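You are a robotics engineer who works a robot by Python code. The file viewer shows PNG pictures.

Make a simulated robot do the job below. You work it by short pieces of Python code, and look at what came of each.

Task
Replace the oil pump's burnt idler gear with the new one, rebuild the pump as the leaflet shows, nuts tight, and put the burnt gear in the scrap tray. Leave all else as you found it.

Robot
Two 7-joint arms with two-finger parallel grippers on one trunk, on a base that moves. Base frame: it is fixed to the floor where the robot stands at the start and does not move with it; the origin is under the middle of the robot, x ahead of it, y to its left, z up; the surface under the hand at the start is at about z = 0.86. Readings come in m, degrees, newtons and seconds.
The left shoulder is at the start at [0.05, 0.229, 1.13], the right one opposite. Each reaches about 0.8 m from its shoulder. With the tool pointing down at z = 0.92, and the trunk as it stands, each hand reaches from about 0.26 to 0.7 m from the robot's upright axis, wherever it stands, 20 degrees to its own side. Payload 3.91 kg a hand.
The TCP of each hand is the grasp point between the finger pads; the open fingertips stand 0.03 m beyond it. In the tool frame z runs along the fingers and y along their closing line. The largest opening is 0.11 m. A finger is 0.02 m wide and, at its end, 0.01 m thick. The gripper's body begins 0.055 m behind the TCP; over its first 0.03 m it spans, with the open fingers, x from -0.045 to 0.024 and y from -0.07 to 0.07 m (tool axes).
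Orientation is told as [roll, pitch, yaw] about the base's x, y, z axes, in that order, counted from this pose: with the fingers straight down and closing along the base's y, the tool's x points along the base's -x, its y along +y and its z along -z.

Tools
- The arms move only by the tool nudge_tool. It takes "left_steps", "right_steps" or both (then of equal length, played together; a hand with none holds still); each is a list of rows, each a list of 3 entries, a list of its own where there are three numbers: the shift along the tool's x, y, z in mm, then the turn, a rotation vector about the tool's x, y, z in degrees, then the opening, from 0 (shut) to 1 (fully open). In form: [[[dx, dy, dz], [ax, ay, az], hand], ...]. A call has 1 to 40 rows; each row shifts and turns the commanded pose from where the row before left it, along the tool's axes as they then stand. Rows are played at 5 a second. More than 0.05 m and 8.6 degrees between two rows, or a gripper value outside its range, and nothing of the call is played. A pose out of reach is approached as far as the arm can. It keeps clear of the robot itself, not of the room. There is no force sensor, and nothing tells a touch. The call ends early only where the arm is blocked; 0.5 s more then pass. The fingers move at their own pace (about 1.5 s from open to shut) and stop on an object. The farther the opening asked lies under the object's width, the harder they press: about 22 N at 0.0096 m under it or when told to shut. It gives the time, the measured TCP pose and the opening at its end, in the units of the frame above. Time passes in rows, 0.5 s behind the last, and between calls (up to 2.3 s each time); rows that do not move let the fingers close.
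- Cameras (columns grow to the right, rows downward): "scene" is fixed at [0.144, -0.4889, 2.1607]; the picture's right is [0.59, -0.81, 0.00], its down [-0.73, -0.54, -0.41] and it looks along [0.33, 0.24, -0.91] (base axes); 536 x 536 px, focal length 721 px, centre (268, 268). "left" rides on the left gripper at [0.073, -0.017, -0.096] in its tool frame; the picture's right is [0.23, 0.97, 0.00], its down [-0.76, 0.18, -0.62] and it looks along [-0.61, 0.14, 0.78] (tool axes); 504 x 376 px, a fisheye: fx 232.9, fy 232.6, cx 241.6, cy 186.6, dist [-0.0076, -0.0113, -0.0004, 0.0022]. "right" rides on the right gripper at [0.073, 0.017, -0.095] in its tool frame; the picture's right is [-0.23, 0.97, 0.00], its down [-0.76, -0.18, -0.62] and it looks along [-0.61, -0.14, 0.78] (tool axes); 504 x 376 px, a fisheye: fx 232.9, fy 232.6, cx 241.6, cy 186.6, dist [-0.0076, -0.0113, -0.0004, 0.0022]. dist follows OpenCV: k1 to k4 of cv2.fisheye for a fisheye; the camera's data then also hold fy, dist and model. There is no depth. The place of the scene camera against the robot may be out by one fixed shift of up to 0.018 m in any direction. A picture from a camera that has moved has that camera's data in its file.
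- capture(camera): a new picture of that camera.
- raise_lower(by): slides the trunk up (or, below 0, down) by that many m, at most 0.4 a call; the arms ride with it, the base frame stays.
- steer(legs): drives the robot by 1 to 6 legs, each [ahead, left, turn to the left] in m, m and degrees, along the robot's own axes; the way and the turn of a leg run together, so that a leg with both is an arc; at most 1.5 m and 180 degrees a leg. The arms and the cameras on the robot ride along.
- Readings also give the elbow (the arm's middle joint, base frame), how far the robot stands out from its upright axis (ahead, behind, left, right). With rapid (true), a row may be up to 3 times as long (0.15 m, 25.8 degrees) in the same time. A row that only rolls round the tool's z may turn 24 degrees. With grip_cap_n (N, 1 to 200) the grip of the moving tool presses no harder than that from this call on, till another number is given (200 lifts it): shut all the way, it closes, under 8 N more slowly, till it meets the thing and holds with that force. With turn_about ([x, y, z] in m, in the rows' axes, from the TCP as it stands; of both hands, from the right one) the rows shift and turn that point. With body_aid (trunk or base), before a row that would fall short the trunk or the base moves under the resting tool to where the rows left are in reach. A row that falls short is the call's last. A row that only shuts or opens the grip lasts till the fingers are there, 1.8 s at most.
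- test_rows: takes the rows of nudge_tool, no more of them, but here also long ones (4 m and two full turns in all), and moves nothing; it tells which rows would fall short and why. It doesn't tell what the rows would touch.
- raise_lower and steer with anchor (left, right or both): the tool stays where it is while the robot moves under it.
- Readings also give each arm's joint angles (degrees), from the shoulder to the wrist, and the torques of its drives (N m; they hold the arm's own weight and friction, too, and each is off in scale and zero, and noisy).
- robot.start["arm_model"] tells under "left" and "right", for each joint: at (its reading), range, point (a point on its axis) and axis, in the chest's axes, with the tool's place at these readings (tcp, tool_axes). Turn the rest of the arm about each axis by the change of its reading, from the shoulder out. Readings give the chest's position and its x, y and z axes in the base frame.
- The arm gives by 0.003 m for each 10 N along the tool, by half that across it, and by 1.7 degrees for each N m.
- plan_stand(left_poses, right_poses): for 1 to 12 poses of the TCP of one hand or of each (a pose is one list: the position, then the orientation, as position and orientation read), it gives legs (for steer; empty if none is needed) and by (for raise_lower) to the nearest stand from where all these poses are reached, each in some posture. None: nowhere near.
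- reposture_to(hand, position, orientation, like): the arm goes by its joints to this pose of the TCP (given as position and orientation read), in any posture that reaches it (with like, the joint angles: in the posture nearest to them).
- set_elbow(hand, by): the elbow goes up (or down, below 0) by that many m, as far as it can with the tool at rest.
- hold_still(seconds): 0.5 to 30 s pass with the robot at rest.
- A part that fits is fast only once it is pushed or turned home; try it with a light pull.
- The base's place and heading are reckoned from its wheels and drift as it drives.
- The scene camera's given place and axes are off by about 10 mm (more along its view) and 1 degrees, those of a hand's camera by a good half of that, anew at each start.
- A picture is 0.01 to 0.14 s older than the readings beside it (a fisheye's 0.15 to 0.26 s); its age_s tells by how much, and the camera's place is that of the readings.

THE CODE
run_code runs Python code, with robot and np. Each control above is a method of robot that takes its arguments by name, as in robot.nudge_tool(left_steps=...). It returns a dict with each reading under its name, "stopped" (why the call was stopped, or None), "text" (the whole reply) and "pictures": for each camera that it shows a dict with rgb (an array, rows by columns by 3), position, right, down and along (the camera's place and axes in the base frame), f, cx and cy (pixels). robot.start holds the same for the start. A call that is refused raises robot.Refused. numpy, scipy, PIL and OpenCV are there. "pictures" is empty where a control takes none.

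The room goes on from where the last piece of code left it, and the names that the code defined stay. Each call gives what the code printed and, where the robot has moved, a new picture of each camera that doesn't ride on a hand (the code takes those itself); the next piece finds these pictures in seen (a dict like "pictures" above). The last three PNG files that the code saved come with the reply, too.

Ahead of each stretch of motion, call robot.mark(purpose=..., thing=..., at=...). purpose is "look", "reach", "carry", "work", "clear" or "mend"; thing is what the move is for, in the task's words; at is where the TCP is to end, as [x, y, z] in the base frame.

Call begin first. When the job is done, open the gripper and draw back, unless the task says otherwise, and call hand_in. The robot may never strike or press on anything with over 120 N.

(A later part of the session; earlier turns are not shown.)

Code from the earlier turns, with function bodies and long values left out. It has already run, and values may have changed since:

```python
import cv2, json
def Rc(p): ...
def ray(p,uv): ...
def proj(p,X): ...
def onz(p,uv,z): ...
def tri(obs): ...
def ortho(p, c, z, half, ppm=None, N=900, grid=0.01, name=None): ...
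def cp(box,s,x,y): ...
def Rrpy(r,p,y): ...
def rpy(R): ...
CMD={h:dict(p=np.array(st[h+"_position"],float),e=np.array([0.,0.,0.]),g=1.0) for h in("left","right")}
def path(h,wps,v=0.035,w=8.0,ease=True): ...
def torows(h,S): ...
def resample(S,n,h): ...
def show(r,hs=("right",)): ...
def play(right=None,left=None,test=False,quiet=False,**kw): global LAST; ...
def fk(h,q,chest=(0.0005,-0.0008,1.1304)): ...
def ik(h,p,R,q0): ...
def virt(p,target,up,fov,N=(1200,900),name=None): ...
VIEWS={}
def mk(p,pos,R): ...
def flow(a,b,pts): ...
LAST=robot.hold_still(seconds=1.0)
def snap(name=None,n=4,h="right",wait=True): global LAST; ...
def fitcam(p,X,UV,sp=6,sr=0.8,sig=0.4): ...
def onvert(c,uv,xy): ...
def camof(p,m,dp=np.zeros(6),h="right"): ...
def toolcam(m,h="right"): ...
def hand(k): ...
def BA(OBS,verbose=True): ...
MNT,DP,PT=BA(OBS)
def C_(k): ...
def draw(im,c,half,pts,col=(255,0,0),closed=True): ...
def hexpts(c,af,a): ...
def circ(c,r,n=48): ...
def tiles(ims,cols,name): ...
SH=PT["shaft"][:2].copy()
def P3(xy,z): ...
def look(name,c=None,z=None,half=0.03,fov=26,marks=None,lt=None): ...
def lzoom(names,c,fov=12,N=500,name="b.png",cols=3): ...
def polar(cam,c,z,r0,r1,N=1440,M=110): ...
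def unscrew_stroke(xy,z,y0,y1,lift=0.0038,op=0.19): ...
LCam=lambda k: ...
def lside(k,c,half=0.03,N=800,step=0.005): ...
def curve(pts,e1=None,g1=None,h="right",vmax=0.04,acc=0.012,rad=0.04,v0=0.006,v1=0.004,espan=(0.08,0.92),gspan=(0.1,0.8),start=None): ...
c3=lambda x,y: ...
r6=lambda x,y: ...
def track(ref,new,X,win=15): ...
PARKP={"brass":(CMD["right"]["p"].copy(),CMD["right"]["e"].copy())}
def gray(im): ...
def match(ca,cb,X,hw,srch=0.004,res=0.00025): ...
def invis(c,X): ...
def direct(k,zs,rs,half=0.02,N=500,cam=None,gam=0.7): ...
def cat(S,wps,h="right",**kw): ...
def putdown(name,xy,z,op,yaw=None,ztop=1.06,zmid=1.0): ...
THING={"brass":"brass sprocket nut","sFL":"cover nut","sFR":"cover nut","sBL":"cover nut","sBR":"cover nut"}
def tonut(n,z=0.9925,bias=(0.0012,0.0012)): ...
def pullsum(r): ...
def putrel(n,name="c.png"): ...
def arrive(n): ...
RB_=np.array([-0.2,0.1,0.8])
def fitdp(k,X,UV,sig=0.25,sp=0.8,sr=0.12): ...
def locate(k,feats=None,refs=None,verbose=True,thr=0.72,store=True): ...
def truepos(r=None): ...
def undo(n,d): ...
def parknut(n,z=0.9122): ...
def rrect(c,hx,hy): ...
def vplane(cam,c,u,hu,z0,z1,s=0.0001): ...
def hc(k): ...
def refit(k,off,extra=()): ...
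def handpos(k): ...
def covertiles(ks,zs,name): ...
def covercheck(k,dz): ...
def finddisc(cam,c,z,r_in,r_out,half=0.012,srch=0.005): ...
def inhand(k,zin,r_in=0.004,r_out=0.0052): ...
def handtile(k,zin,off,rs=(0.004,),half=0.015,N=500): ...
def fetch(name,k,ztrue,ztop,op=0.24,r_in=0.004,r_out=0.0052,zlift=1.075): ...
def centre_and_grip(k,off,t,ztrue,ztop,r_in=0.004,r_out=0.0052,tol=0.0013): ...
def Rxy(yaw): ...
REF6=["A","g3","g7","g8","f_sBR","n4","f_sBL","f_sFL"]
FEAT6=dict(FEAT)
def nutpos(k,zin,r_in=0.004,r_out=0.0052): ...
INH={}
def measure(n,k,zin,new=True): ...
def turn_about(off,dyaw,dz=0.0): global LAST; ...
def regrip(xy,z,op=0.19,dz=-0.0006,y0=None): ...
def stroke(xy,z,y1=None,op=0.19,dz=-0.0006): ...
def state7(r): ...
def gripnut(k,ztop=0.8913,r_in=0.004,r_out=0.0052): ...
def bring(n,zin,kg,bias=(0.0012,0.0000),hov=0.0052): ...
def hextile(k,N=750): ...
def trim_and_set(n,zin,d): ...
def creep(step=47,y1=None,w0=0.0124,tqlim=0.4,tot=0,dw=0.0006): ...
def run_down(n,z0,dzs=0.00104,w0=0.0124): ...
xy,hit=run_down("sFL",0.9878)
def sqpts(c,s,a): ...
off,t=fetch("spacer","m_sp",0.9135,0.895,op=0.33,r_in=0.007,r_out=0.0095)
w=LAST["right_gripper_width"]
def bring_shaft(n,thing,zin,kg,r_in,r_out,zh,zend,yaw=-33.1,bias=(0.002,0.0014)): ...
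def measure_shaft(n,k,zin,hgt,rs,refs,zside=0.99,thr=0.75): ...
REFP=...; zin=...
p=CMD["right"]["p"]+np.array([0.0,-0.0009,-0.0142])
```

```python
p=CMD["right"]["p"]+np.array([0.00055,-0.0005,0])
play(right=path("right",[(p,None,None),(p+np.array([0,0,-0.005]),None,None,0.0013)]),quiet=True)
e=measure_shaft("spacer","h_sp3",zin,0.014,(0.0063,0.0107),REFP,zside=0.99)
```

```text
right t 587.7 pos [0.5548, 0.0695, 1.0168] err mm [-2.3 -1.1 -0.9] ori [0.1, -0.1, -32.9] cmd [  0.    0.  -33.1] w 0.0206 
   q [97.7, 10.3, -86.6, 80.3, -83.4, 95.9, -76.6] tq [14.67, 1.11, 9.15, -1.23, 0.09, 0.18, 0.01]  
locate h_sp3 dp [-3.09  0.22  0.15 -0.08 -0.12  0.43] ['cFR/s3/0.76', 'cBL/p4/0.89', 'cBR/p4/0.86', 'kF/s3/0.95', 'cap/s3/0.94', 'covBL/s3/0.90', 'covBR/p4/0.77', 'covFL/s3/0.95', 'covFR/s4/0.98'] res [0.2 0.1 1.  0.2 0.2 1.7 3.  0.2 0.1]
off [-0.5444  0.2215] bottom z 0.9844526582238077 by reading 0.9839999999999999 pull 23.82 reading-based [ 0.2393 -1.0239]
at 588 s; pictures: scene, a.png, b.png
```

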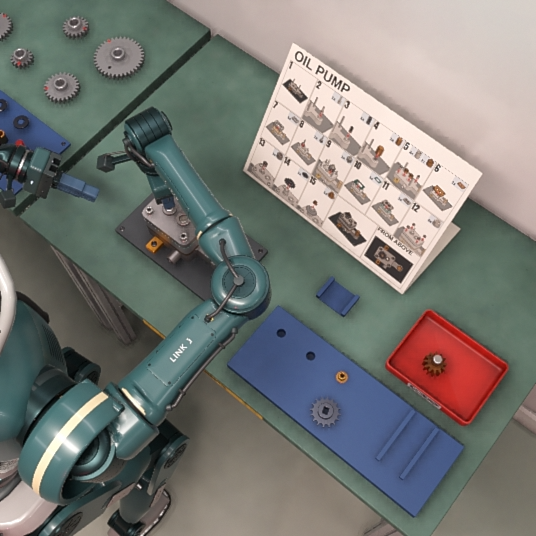

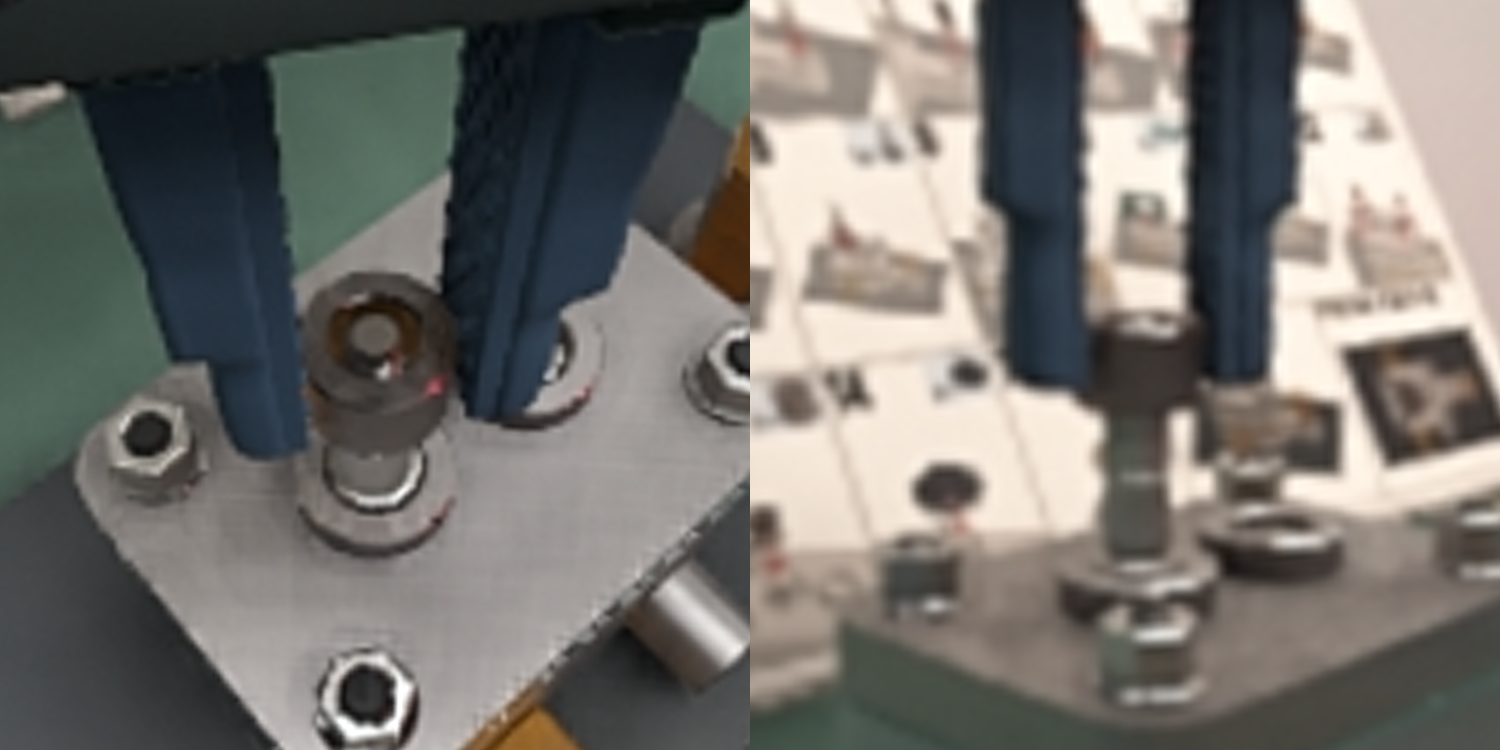

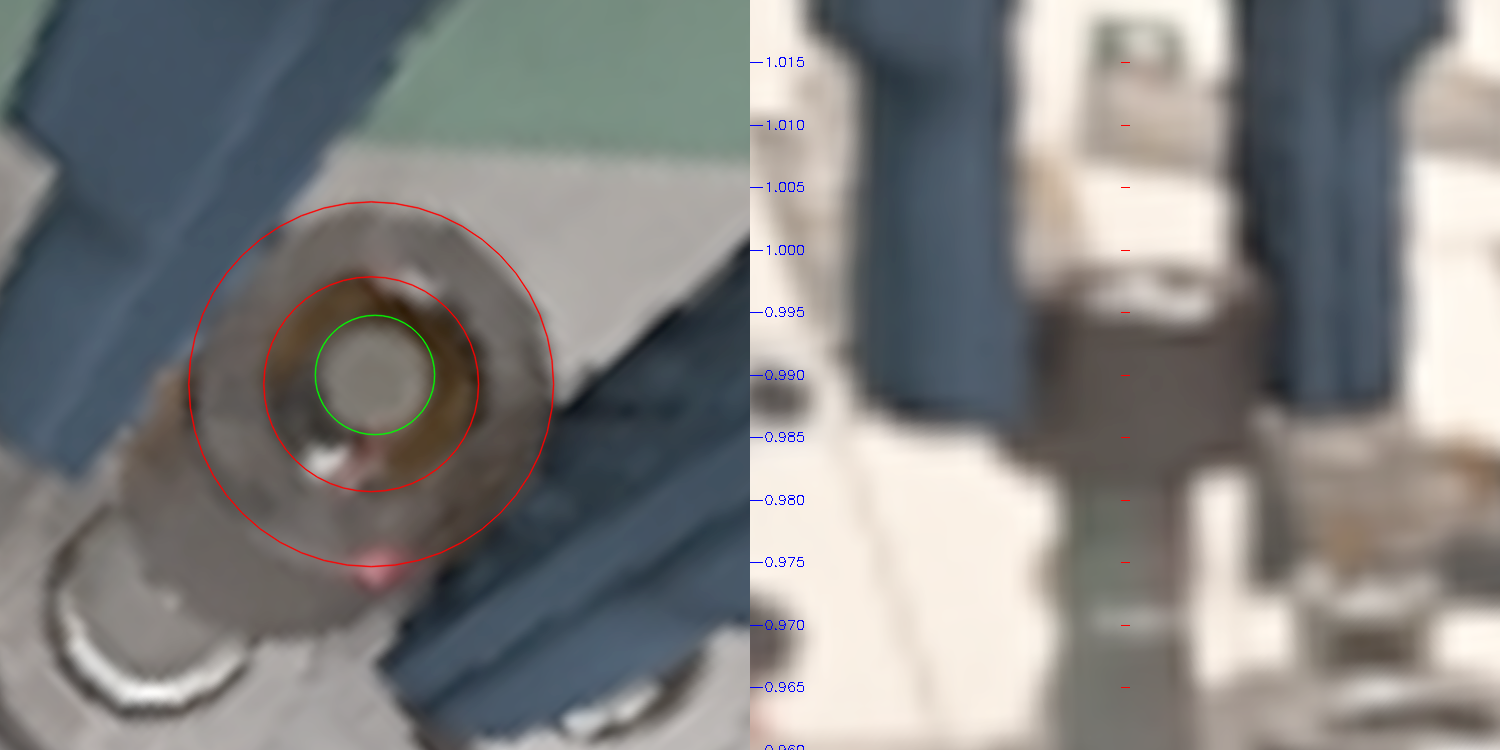

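```python
p=CMD["right"]["p"]+np.array([0.0004,0,-0.0155])
r=play(right=curve([p],v0=0.002,v1=0.002,vmax=0.003)); print(pullsum(r))
if pullsum(r)>21.5:
    p=CMD["right"]["p"]+np.array([0,0,-0.0105])
    r=play(right=curve([p],v0=0.002,v1=0.001,vmax=0.003)); print(pullsum(r))
e=measure_shaft("spacer","h_sp4",zin,0.014,(0.0063,0.0107),REFP,zside=0.975)
```

```text
right t 589.4 pos [0.5546, 0.0689, 0.9997] err mm [-2.9 -1.7 -2.5] ori [0.1, 0.0, -32.8] cmd [  0.    0.  -33.1] w 0.0206 
   q [96.2, 10.7, -87.5, 81.2, -84.6, 94.4, -76.3] tq [14.38, 1.34, 9.58, -1.0, -0.02, 0.31, 0.06]  
23.96
right t 590.3 pos [0.5544, 0.0705, 0.9889] err mm [-3.1 -0.1 -2.8] ori [0.1, 0.1, -32.8] cmd [  0.    0.  -33.1] w 0.0206 
   q [95.2, 10.7, -88.1, 81.3, -85.3, 93.4, -76.3] tq [12.57, 0.68, 7.09, -1.01, -0.15, 0.15, 0.03]  
19.66
right t 590.8 pos [0.5544, 0.0705, 0.9889] err mm [-3.1 -0.1 -2.8] ori [0.1, 0.1, -32.8] cmd [  0.    0.  -33.1] w 0.0206 
   q [95.2, 10.7, -88.1, 81.3, -85.3, 93.5, -76.3] tq [13.32, 0.5, 7.2, -1.22, -0.05, 0.24, -0.03]  
locate h_sp4 dp [-3.12 -0.52 -1.22 -0.01 -0.07  0.35] ['cFR/p3/0.78', 'cBL/p3/0.92', 'cBR/p3/0.82', 'kF/p3/0.93', 'cap/p3/0.91', 'bossI/p3/0.91', 'covBR/p3/0.87', 'covFL/p3/0.95', 'covFR/p4/0.98'] res [0.7 0.2 1.7 0.2 0.6 0.2 1.3 0.7 0.4]
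off [-0.1738 -0.5208] bottom z 0.9570831647929778 by reading 0.9561000000000001 pull 20.52 reading-based [-0.1607 -0.0239]
at 591 s; pictures: scene, a.png, b.png
```

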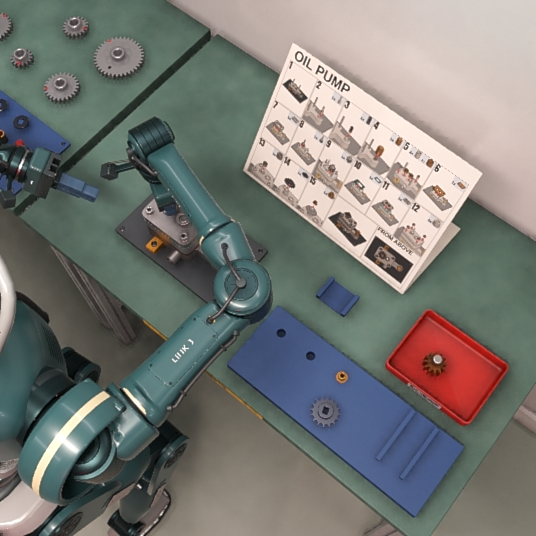

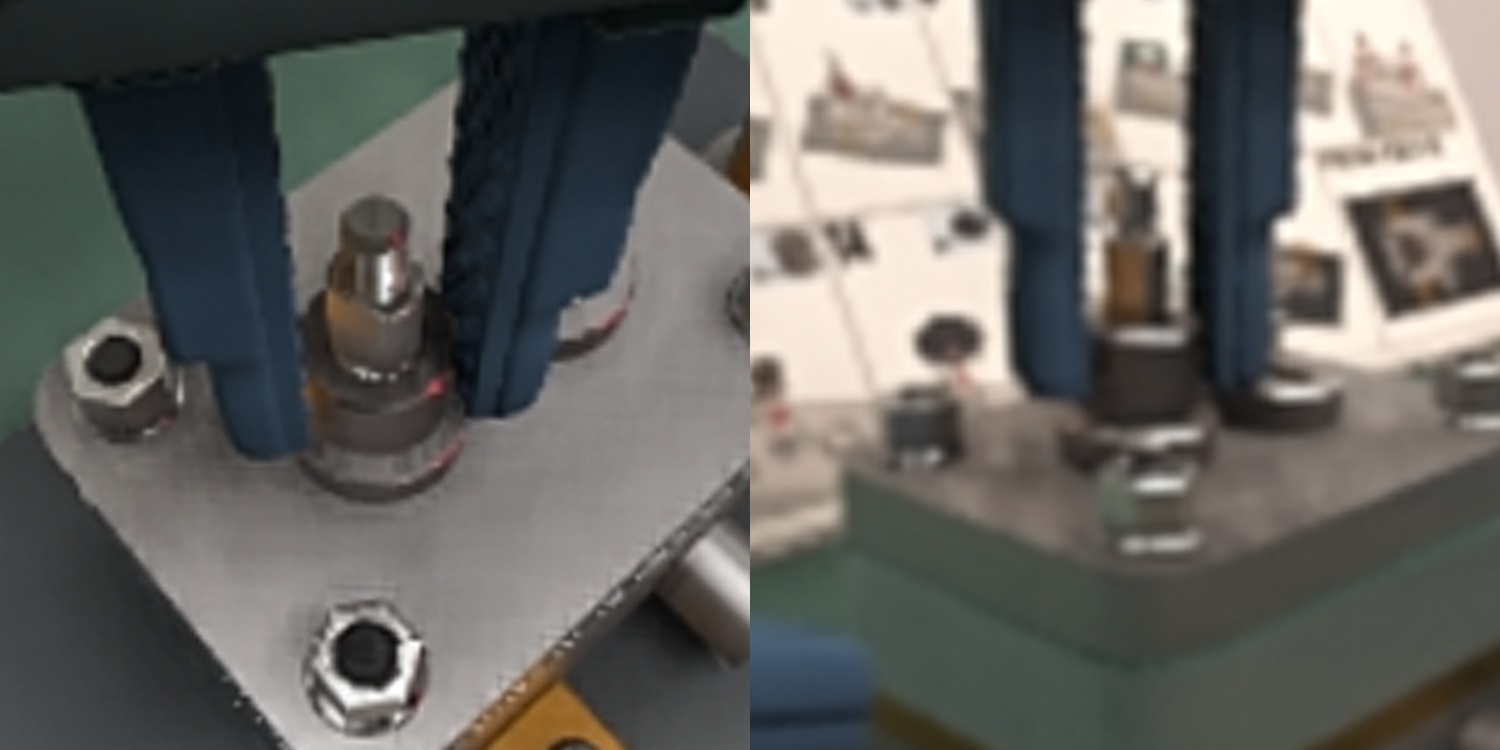

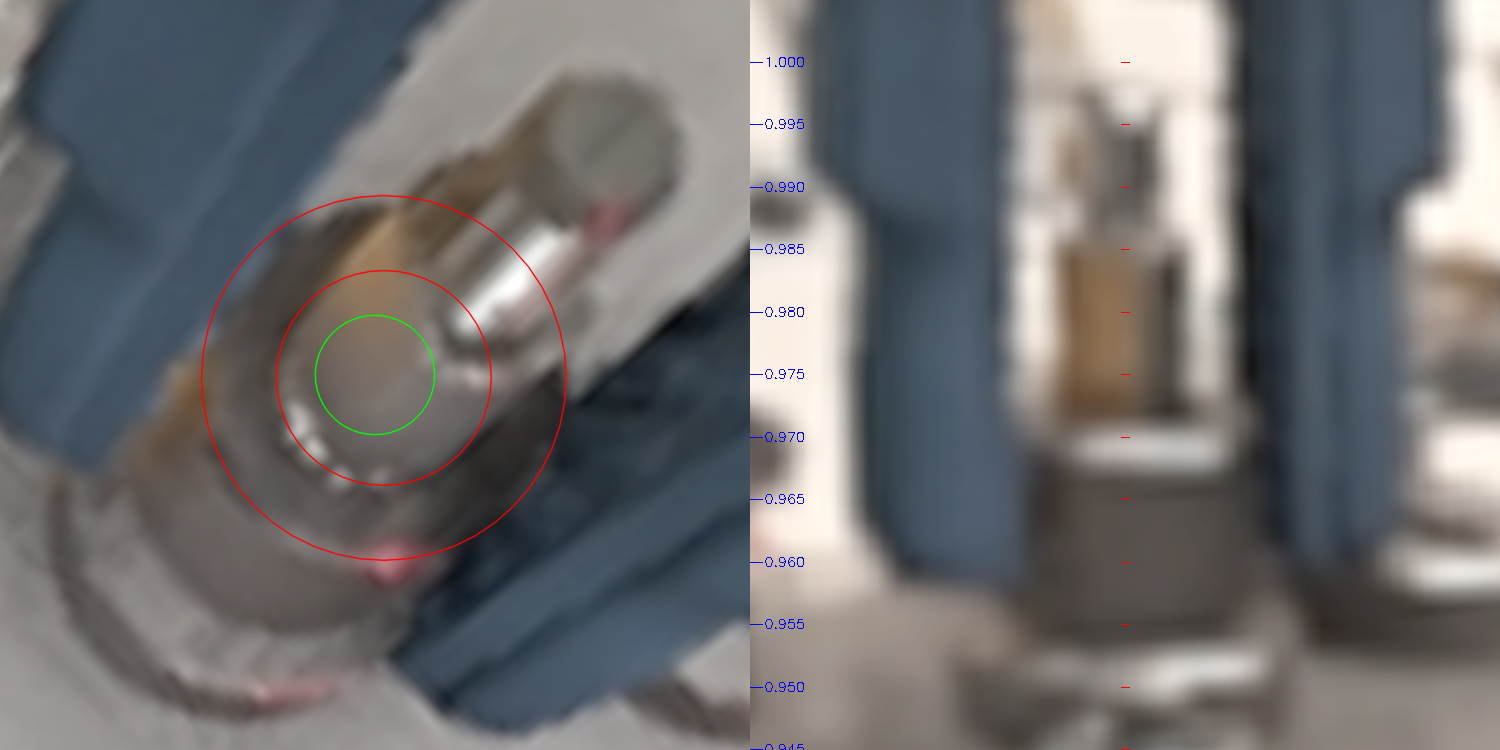

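```python
print([(k,VIEWS[k]["cmd_p"],VIEWS[k]["cmd_e"][2],VIEWS[k]["g"],"L"+k in VIEWS, k in DP) for k in ("p1","p2","p3","p4","s1","s2","s3","s4","put_sprocket","rel_sprocket")])
ims=[]
for k in ("p2","p3","h_sp4","f_sBL","h_sBL3","h_sBL2"):
    cam=C_(k)
    im=ortho(cam,SH,0.9855,0.014,N=500,grid=0); im=(255*(im/255.)**0.7).astype(np.uint8)
    draw(im,SH,0.014,sqpts(SH,0.0095,15)); cv2.putText(im,k,(4,14),0,0.5,(255,255,0),1); ims.append(im)
tiles(ims,3,"a.png")
ims=[lside(k,P3(SH,0.975),0.025,500) for k in ("p1","p2","p3","h_sp4","f_sBR","h_sBR3") if "L"+k in VIEWS]
tiles(ims,3,"b.png")
```

```text
[('p1', array([0.5547, 0.0706, 1.015 ]), np.float64(-33.1), 0.033, True, True), ('p2', array([0.5559, 0.0718, 0.9905]), np.float64(-33.1), 0.0309, False, True), ('p3', array([0.5566, 0.0712, 0.9905]), np.float64(-33.1), 0.0208, False, True), ('p4', array([0.5566, 0.0712, 1.0425]), np.float64(-33.1), 0.0207, True, True), ('s1', array([0.5547, 0.0706, 1.035 ]), np.float64(-33.1), 0.0445, True, True), ('s2', array([0.5555, 0.0706, 1.009 ]), np.float64(-33.1), 0.0363, True, True), ('s3', array([0.5558, 0.0692, 1.009 ]), np.float64(-33.1), 0.0269, True, True), ('s4', array([0.5558, 0.0692, 1.045 ]), np.float64(-33.1), 0.0269, True, True), ('put_sprocket', array([ 0.425 , -0.385 ,  0.9172]), np.float64(-33.1), 0.0269, False, False), ('rel_sprocket', array([ 0.425 , -0.385 ,  0.9172]), np.float64(-33.1), 0.0402, False, False)]
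at 591 s; pictures: a.png, b.png
```

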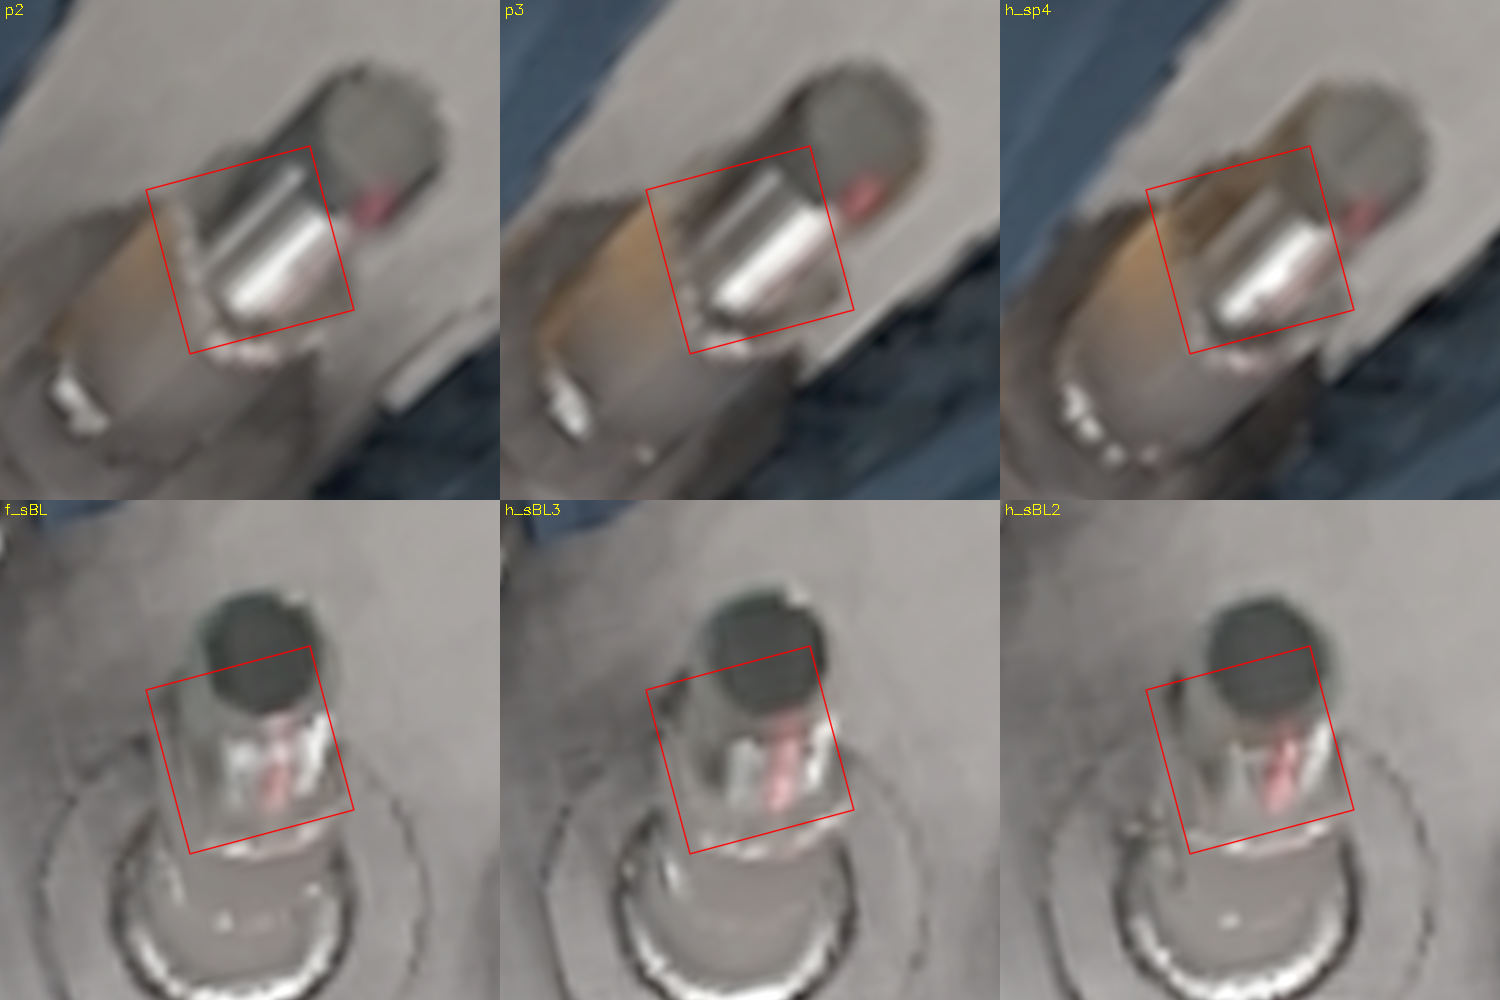

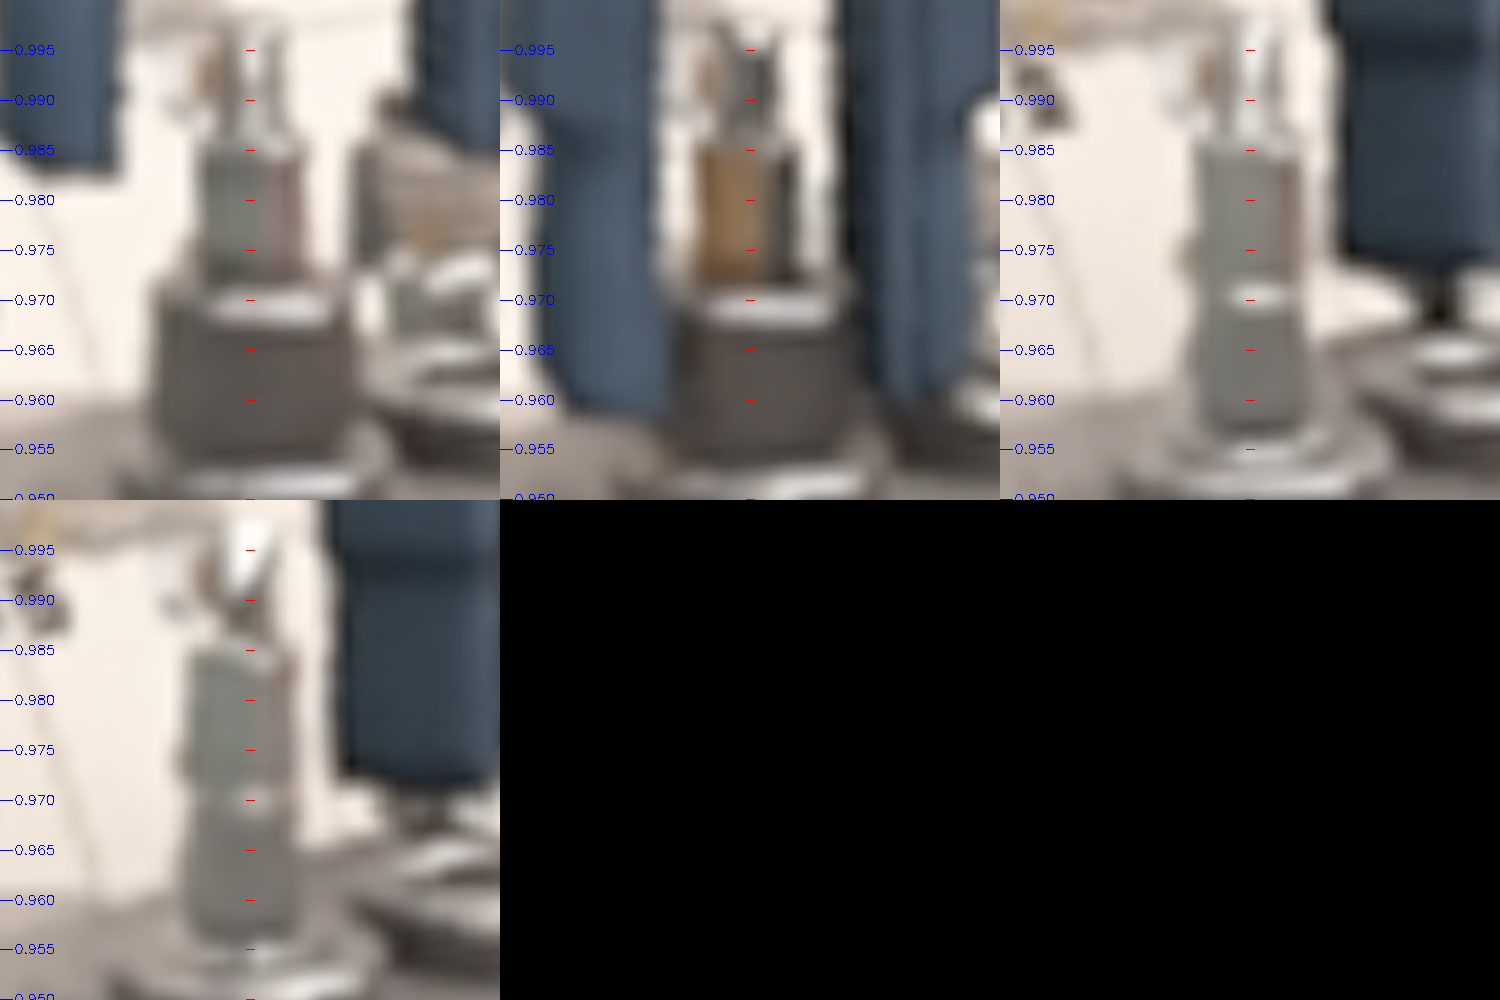

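```python
robot.mark(purpose="clear",thing="spacer",at=list(P3(SH,1.04)))
play(right=path("right",[(None,None,0.3)]),quiet=True)
off,t=fetch("sprocket","m_sk",0.9175,0.895,op=0.37,r_in=0.0055,r_out=0.009,zlift=1.08)
def sktile(k,zin,a=15.7,N=750,half=0.02,off=None):
    cm=VIEWS[k]["cmd_p"]; im=ortho(hc(k),cm,cm[2]-zin,half,N=N,grid=0); im=(255*(im/255.)**0.7).astype(np.uint8)
    o=np.zeros(2) if off is None else off
    draw(im,cm,half,circ(cm,0.0002),(0,255,0)); draw(im,cm,half,circ(cm[:2]+o,0.01375)); draw(im,cm,half,sqpts(cm[:2]+o,0.0105,a)); cv2.putText(im,k,(4,14),0,0.5,(255,255,0),1); return im
tiles([sktile("m_sk",t[2]-0.895,off=off),virt(hc("m_sk"),CMD["right"]["p"]+np.array([0,0,-0.03]),(0,0,1),50,(750,750))],2,"a.png")
```

```text
right t 596.4 pos [0.4227, -0.3877, 0.9164] err mm [-2.3 -2.7 -4.1] ori [0.2, 0.0, -32.8] cmd [  0.    0.  -33.1] w 0.0408 
   q [81.2, 92.7, -86.0, 114.0, -91.5, 85.3, -125.8] tq [5.25, 1.51, 9.32, -0.65, 0.07, 0.1, 0.0]  
true z 0.917 off [1.75 2.55] 1.7450984
at 596 s; pictures: scene, a.png
```

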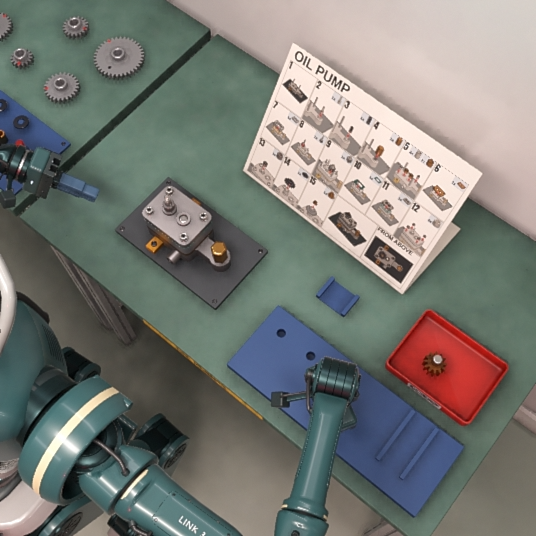

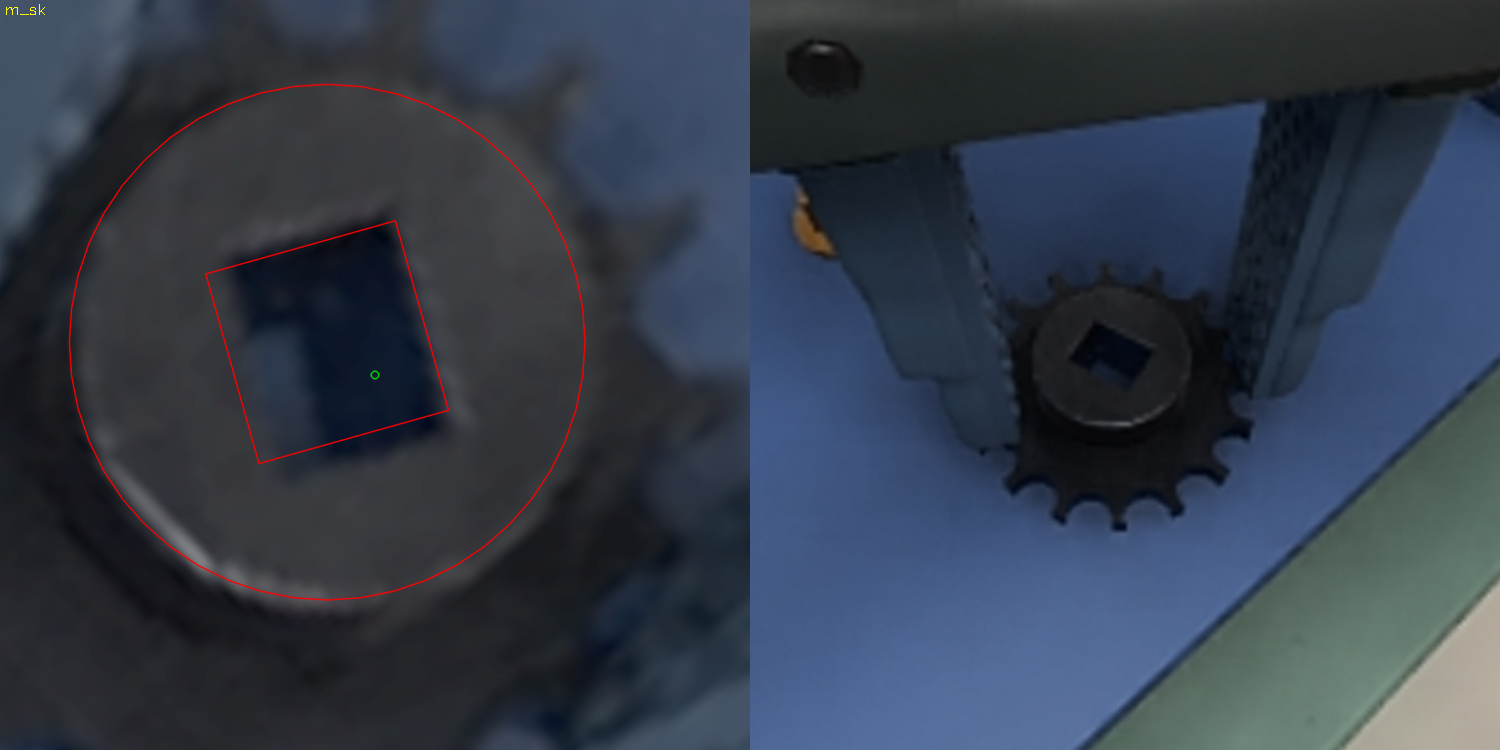

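```python
p=CMD["right"]["p"]+np.array([0.0012,0.0019,0.0003])
play(right=path("right",[(p,None,0.31,0.003),(None,None,0.0)])); snap("m_skg",4); t=truepos(); zin=t[2]-0.895; print(zin)
def rect(c,a,l=0.0118,w=0.009):
    u=np.array([np.cos(np.radians(a)),np.sin(np.radians(a))]); v=np.array([-u[1],u[0]]); c=np.array(c[:2])
    return [c+u*l/2+v*w/2,c+u*l/2-v*w/2,c-u*l/2-v*w/2,c-u*l/2+v*w/2]
def fitrect(cam,c,z,a0=15.7,half=0.012,l=0.0118,w=0.009,srch=0.004,chan=None):
    N=int(2*half/0.0001); im=ortho(cam,c,z,half,N=N,grid=0).astype(np.float32)
    g=im[...,0] if chan is None else chan(im); g=np.sqrt(np.maximum(g,0)); best=(-9,)
    M=80; ii,jj=np.mgrid[-M:M+1,-M:M+1]; X=-ii*0.0001; Y=-jj*0.0001
    for a in np.arange(a0-10,a0+10.1,0.5):
        U=X*np.cos(np.radians(a))+Y*np.sin(np.radians(a)); V=-X*np.sin(np.radians(a))+Y*np.cos(np.radians(a))
        d=np.maximum(np.abs(U)-l/2,np.abs(V)-w/2); K=np.tanh(d/0.0003)*np.exp(-(d/0.0008)**2); K=(K-K.mean()*0)/np.abs(K).sum(); K=K-(np.abs(K)*K.sum())
        sc=cv2.filter2D(g,-1,K.astype(np.float32)); m=int(srch/0.0001); ww=sc[N//2-m:N//2+m,N//2-m:N//2+m]; i,j=np.unravel_index(ww.argmax(),ww.shape)
        if ww.max()>best[0]: best=(ww.max(),a,np.array([-(i-m+.5),-(j-m+.5)])*0.0001)
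    return best
def sktile(k,zin,N=500,half=0.016):
    cm=VIEWS[k]["cmd_p"]; sc,a,o=fitrect(hc(k),cm,cm[2]-zin); print(k,sc,a,o*1000,"tool",Rxy(VIEWS[k]["cmd_e"][2]).T@o*1000,"yaw read",VIEWS[k]["rd_e"][2])
    im=ortho(hc(k),cm,cm[2]-zin,half,N=N,grid=0); im=(255*(im/255.)**0.55).astype(np.uint8)
    draw(im,cm,half,circ(cm,0.0002),(0,255,0)); draw(im,cm,half,circ(cm[:2]+o,0.01375)); draw(im,cm,half,rect(cm[:2]+o,a)); cv2.putText(im,k,(4,14),0,0.5,(255,255,0),1); return im
tiles([sktile("m_skg",zin),sktile("m_sk",0.022),sktile("put_sprocket",0.0232),sktile("s4",0.0232),sktile("rel_sprocket",0.0232),sktile("s3",0.0232)],3,"a.png")
```

```text
right t 597.0 pos [0.4231, -0.3854, 0.9177] err mm [-3.1 -2.3 -3.1] ori [0.2, 0.0, -32.8] cmd [  0.    0.  -33.1] w 0.0273 
   q [81.2, 92.3, -85.9, 114.2, -91.5, 85.5, -125.2] tq [5.23, 2.24, 9.29, -0.33, 0.06, 0.11, 0.0]  
0.023299999999999987
m_skg 0.90765166 14.7 [ 0.35 -0.45] tool [-0.5389 -0.1858] yaw read -32.8
m_sk 1.1818936 15.2 [1.55 2.05] tool [-0.179   2.5638] yaw read -32.8
put_sprocket 0.9846861 14.7 [ 0.05 -0.25] tool [-0.1784 -0.1821] yaw read -32.9
s4 0.8443711 12.2 [ 0.65 -2.85] tool [-2.1009 -2.0325] yaw read -32.9
rel_sprocket 0.99144614 14.7 [ 0.55 -0.75] tool [-0.8703 -0.3279] yaw read -32.9
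s3 0.26044512 25.7 [3.95 3.95] tool [-1.1519  5.4661] yaw read -32.9
at 598 s; pictures: scene, a.png
```

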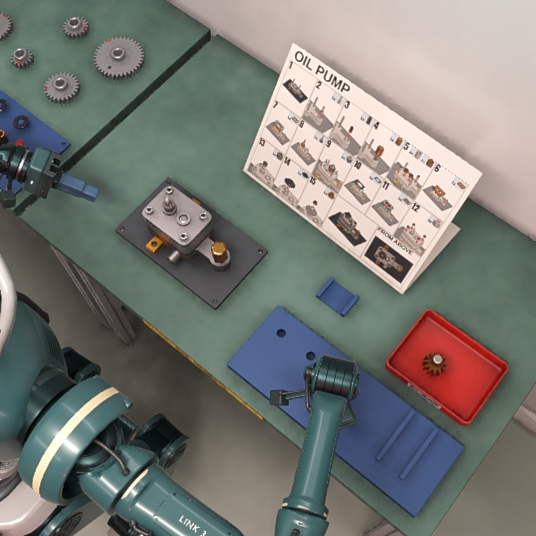

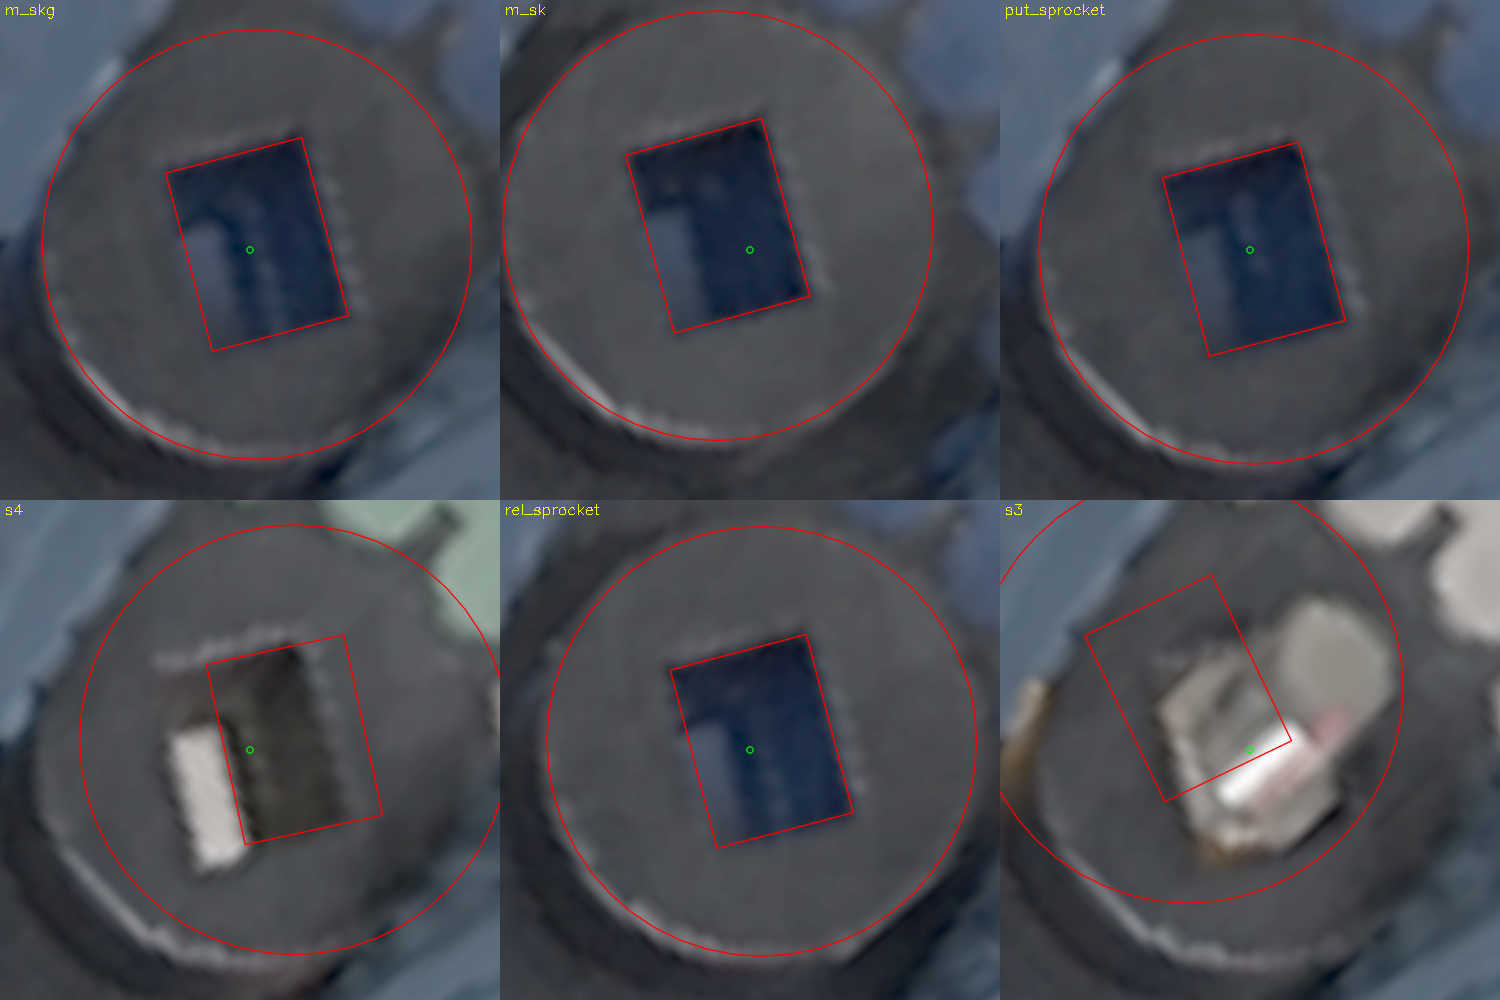

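```python
zin=0.0232; INH["sprocket"]=(zin,np.array([-0.0005,-0.0001])); yw=-34.0
tg=SH[:2]-Rxy(yw)@INH["sprocket"][1]+np.array([0.0023,0.0006]); p=CMD["right"]["p"]
robot.mark(purpose="carry",thing="sprocket",at=list(P3(SH,0.9855+zin)))
play(right=curve([P3(p,1.03),P3(tg,1.1),P3(tg,0.9975+0.014+zin+0.0052)],e1=(0,0,yw),v0=0.004,v1=0.002),quiet=True)
REFS_=["s4","s3","h_sp","h_sp2","p4","p3"]
def measure_sk(k,zside=1.0):
    e=measure_shaft("sprocket",k,zin,0.014,(0.01375,),REFS_,zside=zside)
    hp=handpos(k); im=ortho(C_(k),SH,hp[2]-zin,0.018,N=750,grid=0); im=(255*(im/255.)**0.6).astype(np.uint8)
    draw(im,SH,0.018,rect(SH[:2]+e,14.7+VIEWS[k]["cmd_e"][2]+33.1)); draw(im,SH,0.018,circ(SH,0.0035),(0,255,0)); draw(im,SH,0.018,circ(SH[:2]+e,0.01375))
    tiles([im,lside(k,P3(SH,zside),0.03,750)],2,"b.png"); return e
e=measure_sk("h_sk")
```

```text
right t 602.2 pos [0.5532, 0.0722, 1.0373] err mm [-3.4  0.6 -2.6] ori [0.2, -0.1, -33.9] cmd [  0.   0. -34.] w 0.027 
   q [102.4, 10.0, -89.1, 79.3, -78.7, 95.1, -76.2] tq [15.23, 1.23, 9.75, -1.89, 0.03, 0.07, 0.02]  
locate h_sk dp [-3.61  0.4  -1.75  0.03 -0.34  0.31] ['cFR/h_sp/0.80', 'cBL/h_sp/0.92', 'cBR/s4/0.94', 'kF/p4/0.93', 'kB/s4/0.76', 'cap/h_sp/0.96', 'covBL/h_sp/0.96', 'covBR/s4/0.93', 'covFL/s4/0.93', 'covFR/p4/0.97'] res [0.3 0.3 3.8 0.2 2.  0.2 0.3 5.1 0.9 0.9]
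off [-1.3112  0.9997] bottom z 1.0009463849825078 by reading 1.0007 pull 24.98 reading-based [-1.1183  1.3154]
at 602 s; pictures: scene, a.png, b.png
```

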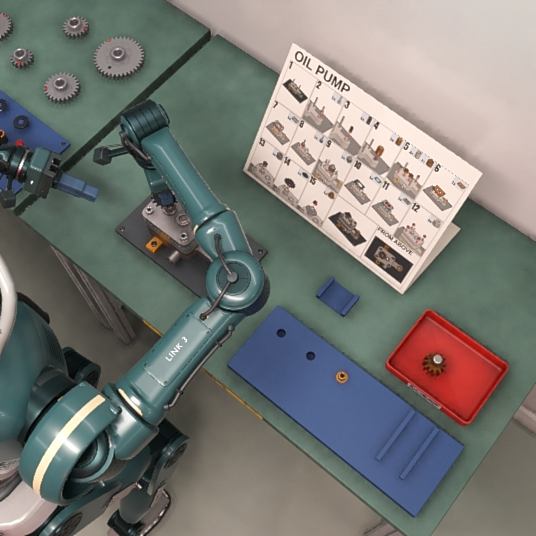

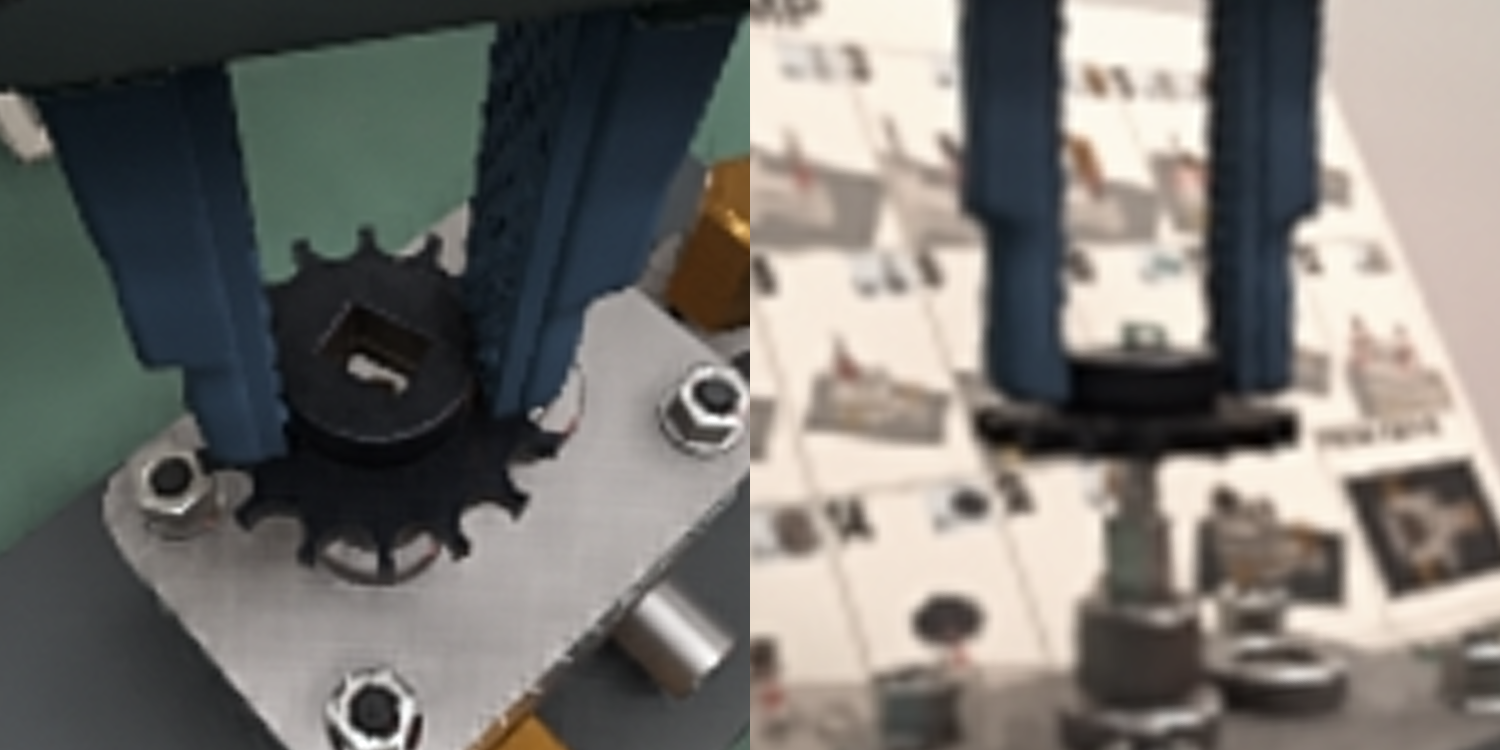

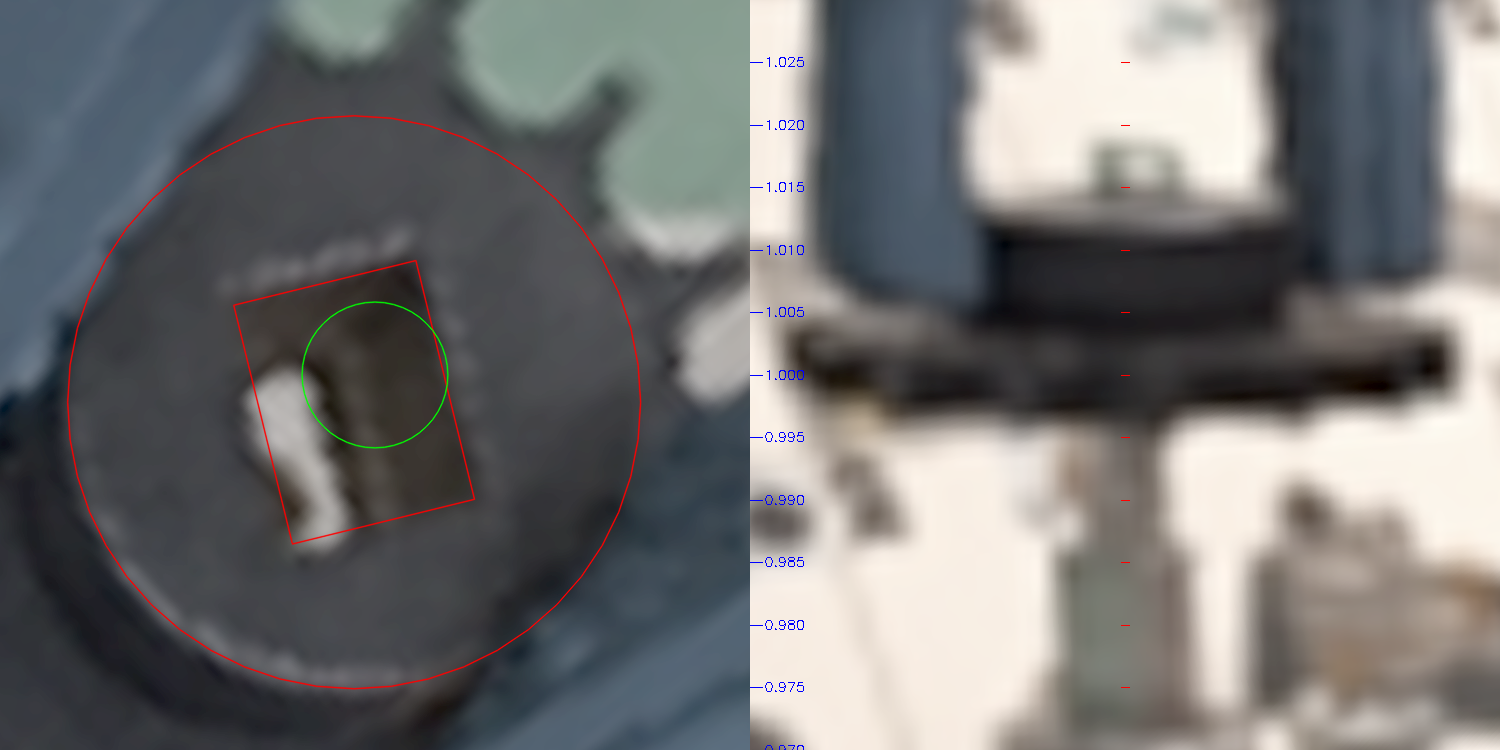

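```python
p=CMD["right"]["p"]+np.array([0.0012,-0.001,-0.0003])
r=play(right=path("right",[(p,None,None),(p+np.array([0,0,-0.0045]),None,None,0.0015)])); print(pullsum(r))
if pullsum(r)>22.5:
    r=play(right=path("right",[(p+np.array([0,0,-0.0115]),None,None,0.0024)])); print(pullsum(r))
e=measure_sk("h_sk2",0.99)
```

```text
right t 603.2 pos [0.5559, 0.0697, 1.0332] err mm [-1.9 -0.9 -1.9] ori [0.2, -0.1, -33.9] cmd [  0.   0. -34.] w 0.027 
   q [102.0, 10.2, -89.3, 79.1, -79.1, 94.8, -76.6] tq [14.38, 1.48, 9.17, -1.48, -0.06, 0.03, 0.04]  
23.55
right t 604.2 pos [0.555, 0.0702, 1.0244] err mm [-2.8 -0.4 -3.7] ori [0.2, -0.1, -33.9] cmd [  0.   0. -34.] w 0.027 
   q [101.3, 10.4, -89.7, 79.8, -79.5, 94.1, -76.2] tq [14.33, 1.51, 9.62, -1.44, -0.02, -0.03, -0.02]  
23.95
right t 604.7 pos [0.555, 0.0702, 1.0242] err mm [-2.8 -0.4 -3.9] ori [0.2, -0.1, -33.9] cmd [  0.   0. -34.] w 0.027 
   q [101.3, 10.4, -89.7, 79.9, -79.6, 94.1, -76.2] tq [14.96, 1.32, 9.55, -1.53, 0.04, 0.04, -0.03]  
locate h_sk2 dp [-3.11 -0.49 -1.1   0.08 -0.32  0.31] ['cFR/p4/0.80', 'cBL/h_sp2/0.92', 'cBR/s4/0.92', 'kF/s3/0.93', 'kB/s4/0.76', 'cap/h_sp2/0.93', 'covBL/h_sp/0.94', 'covBR/s4/0.92', 'covFL/h_sp/0.97', 'covFR/p4/0.98'] res [0.1 0.3 1.9 0.4 4.4 0.2 0.3 0.7 0.  1.1]
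off [ 0.393  -0.8878] bottom z 0.9897992127993629 by reading 0.9875999999999998 pull 24.51 reading-based [ 0.6817 -0.6846]
at 605 s; pictures: scene, a.png, b.png
```

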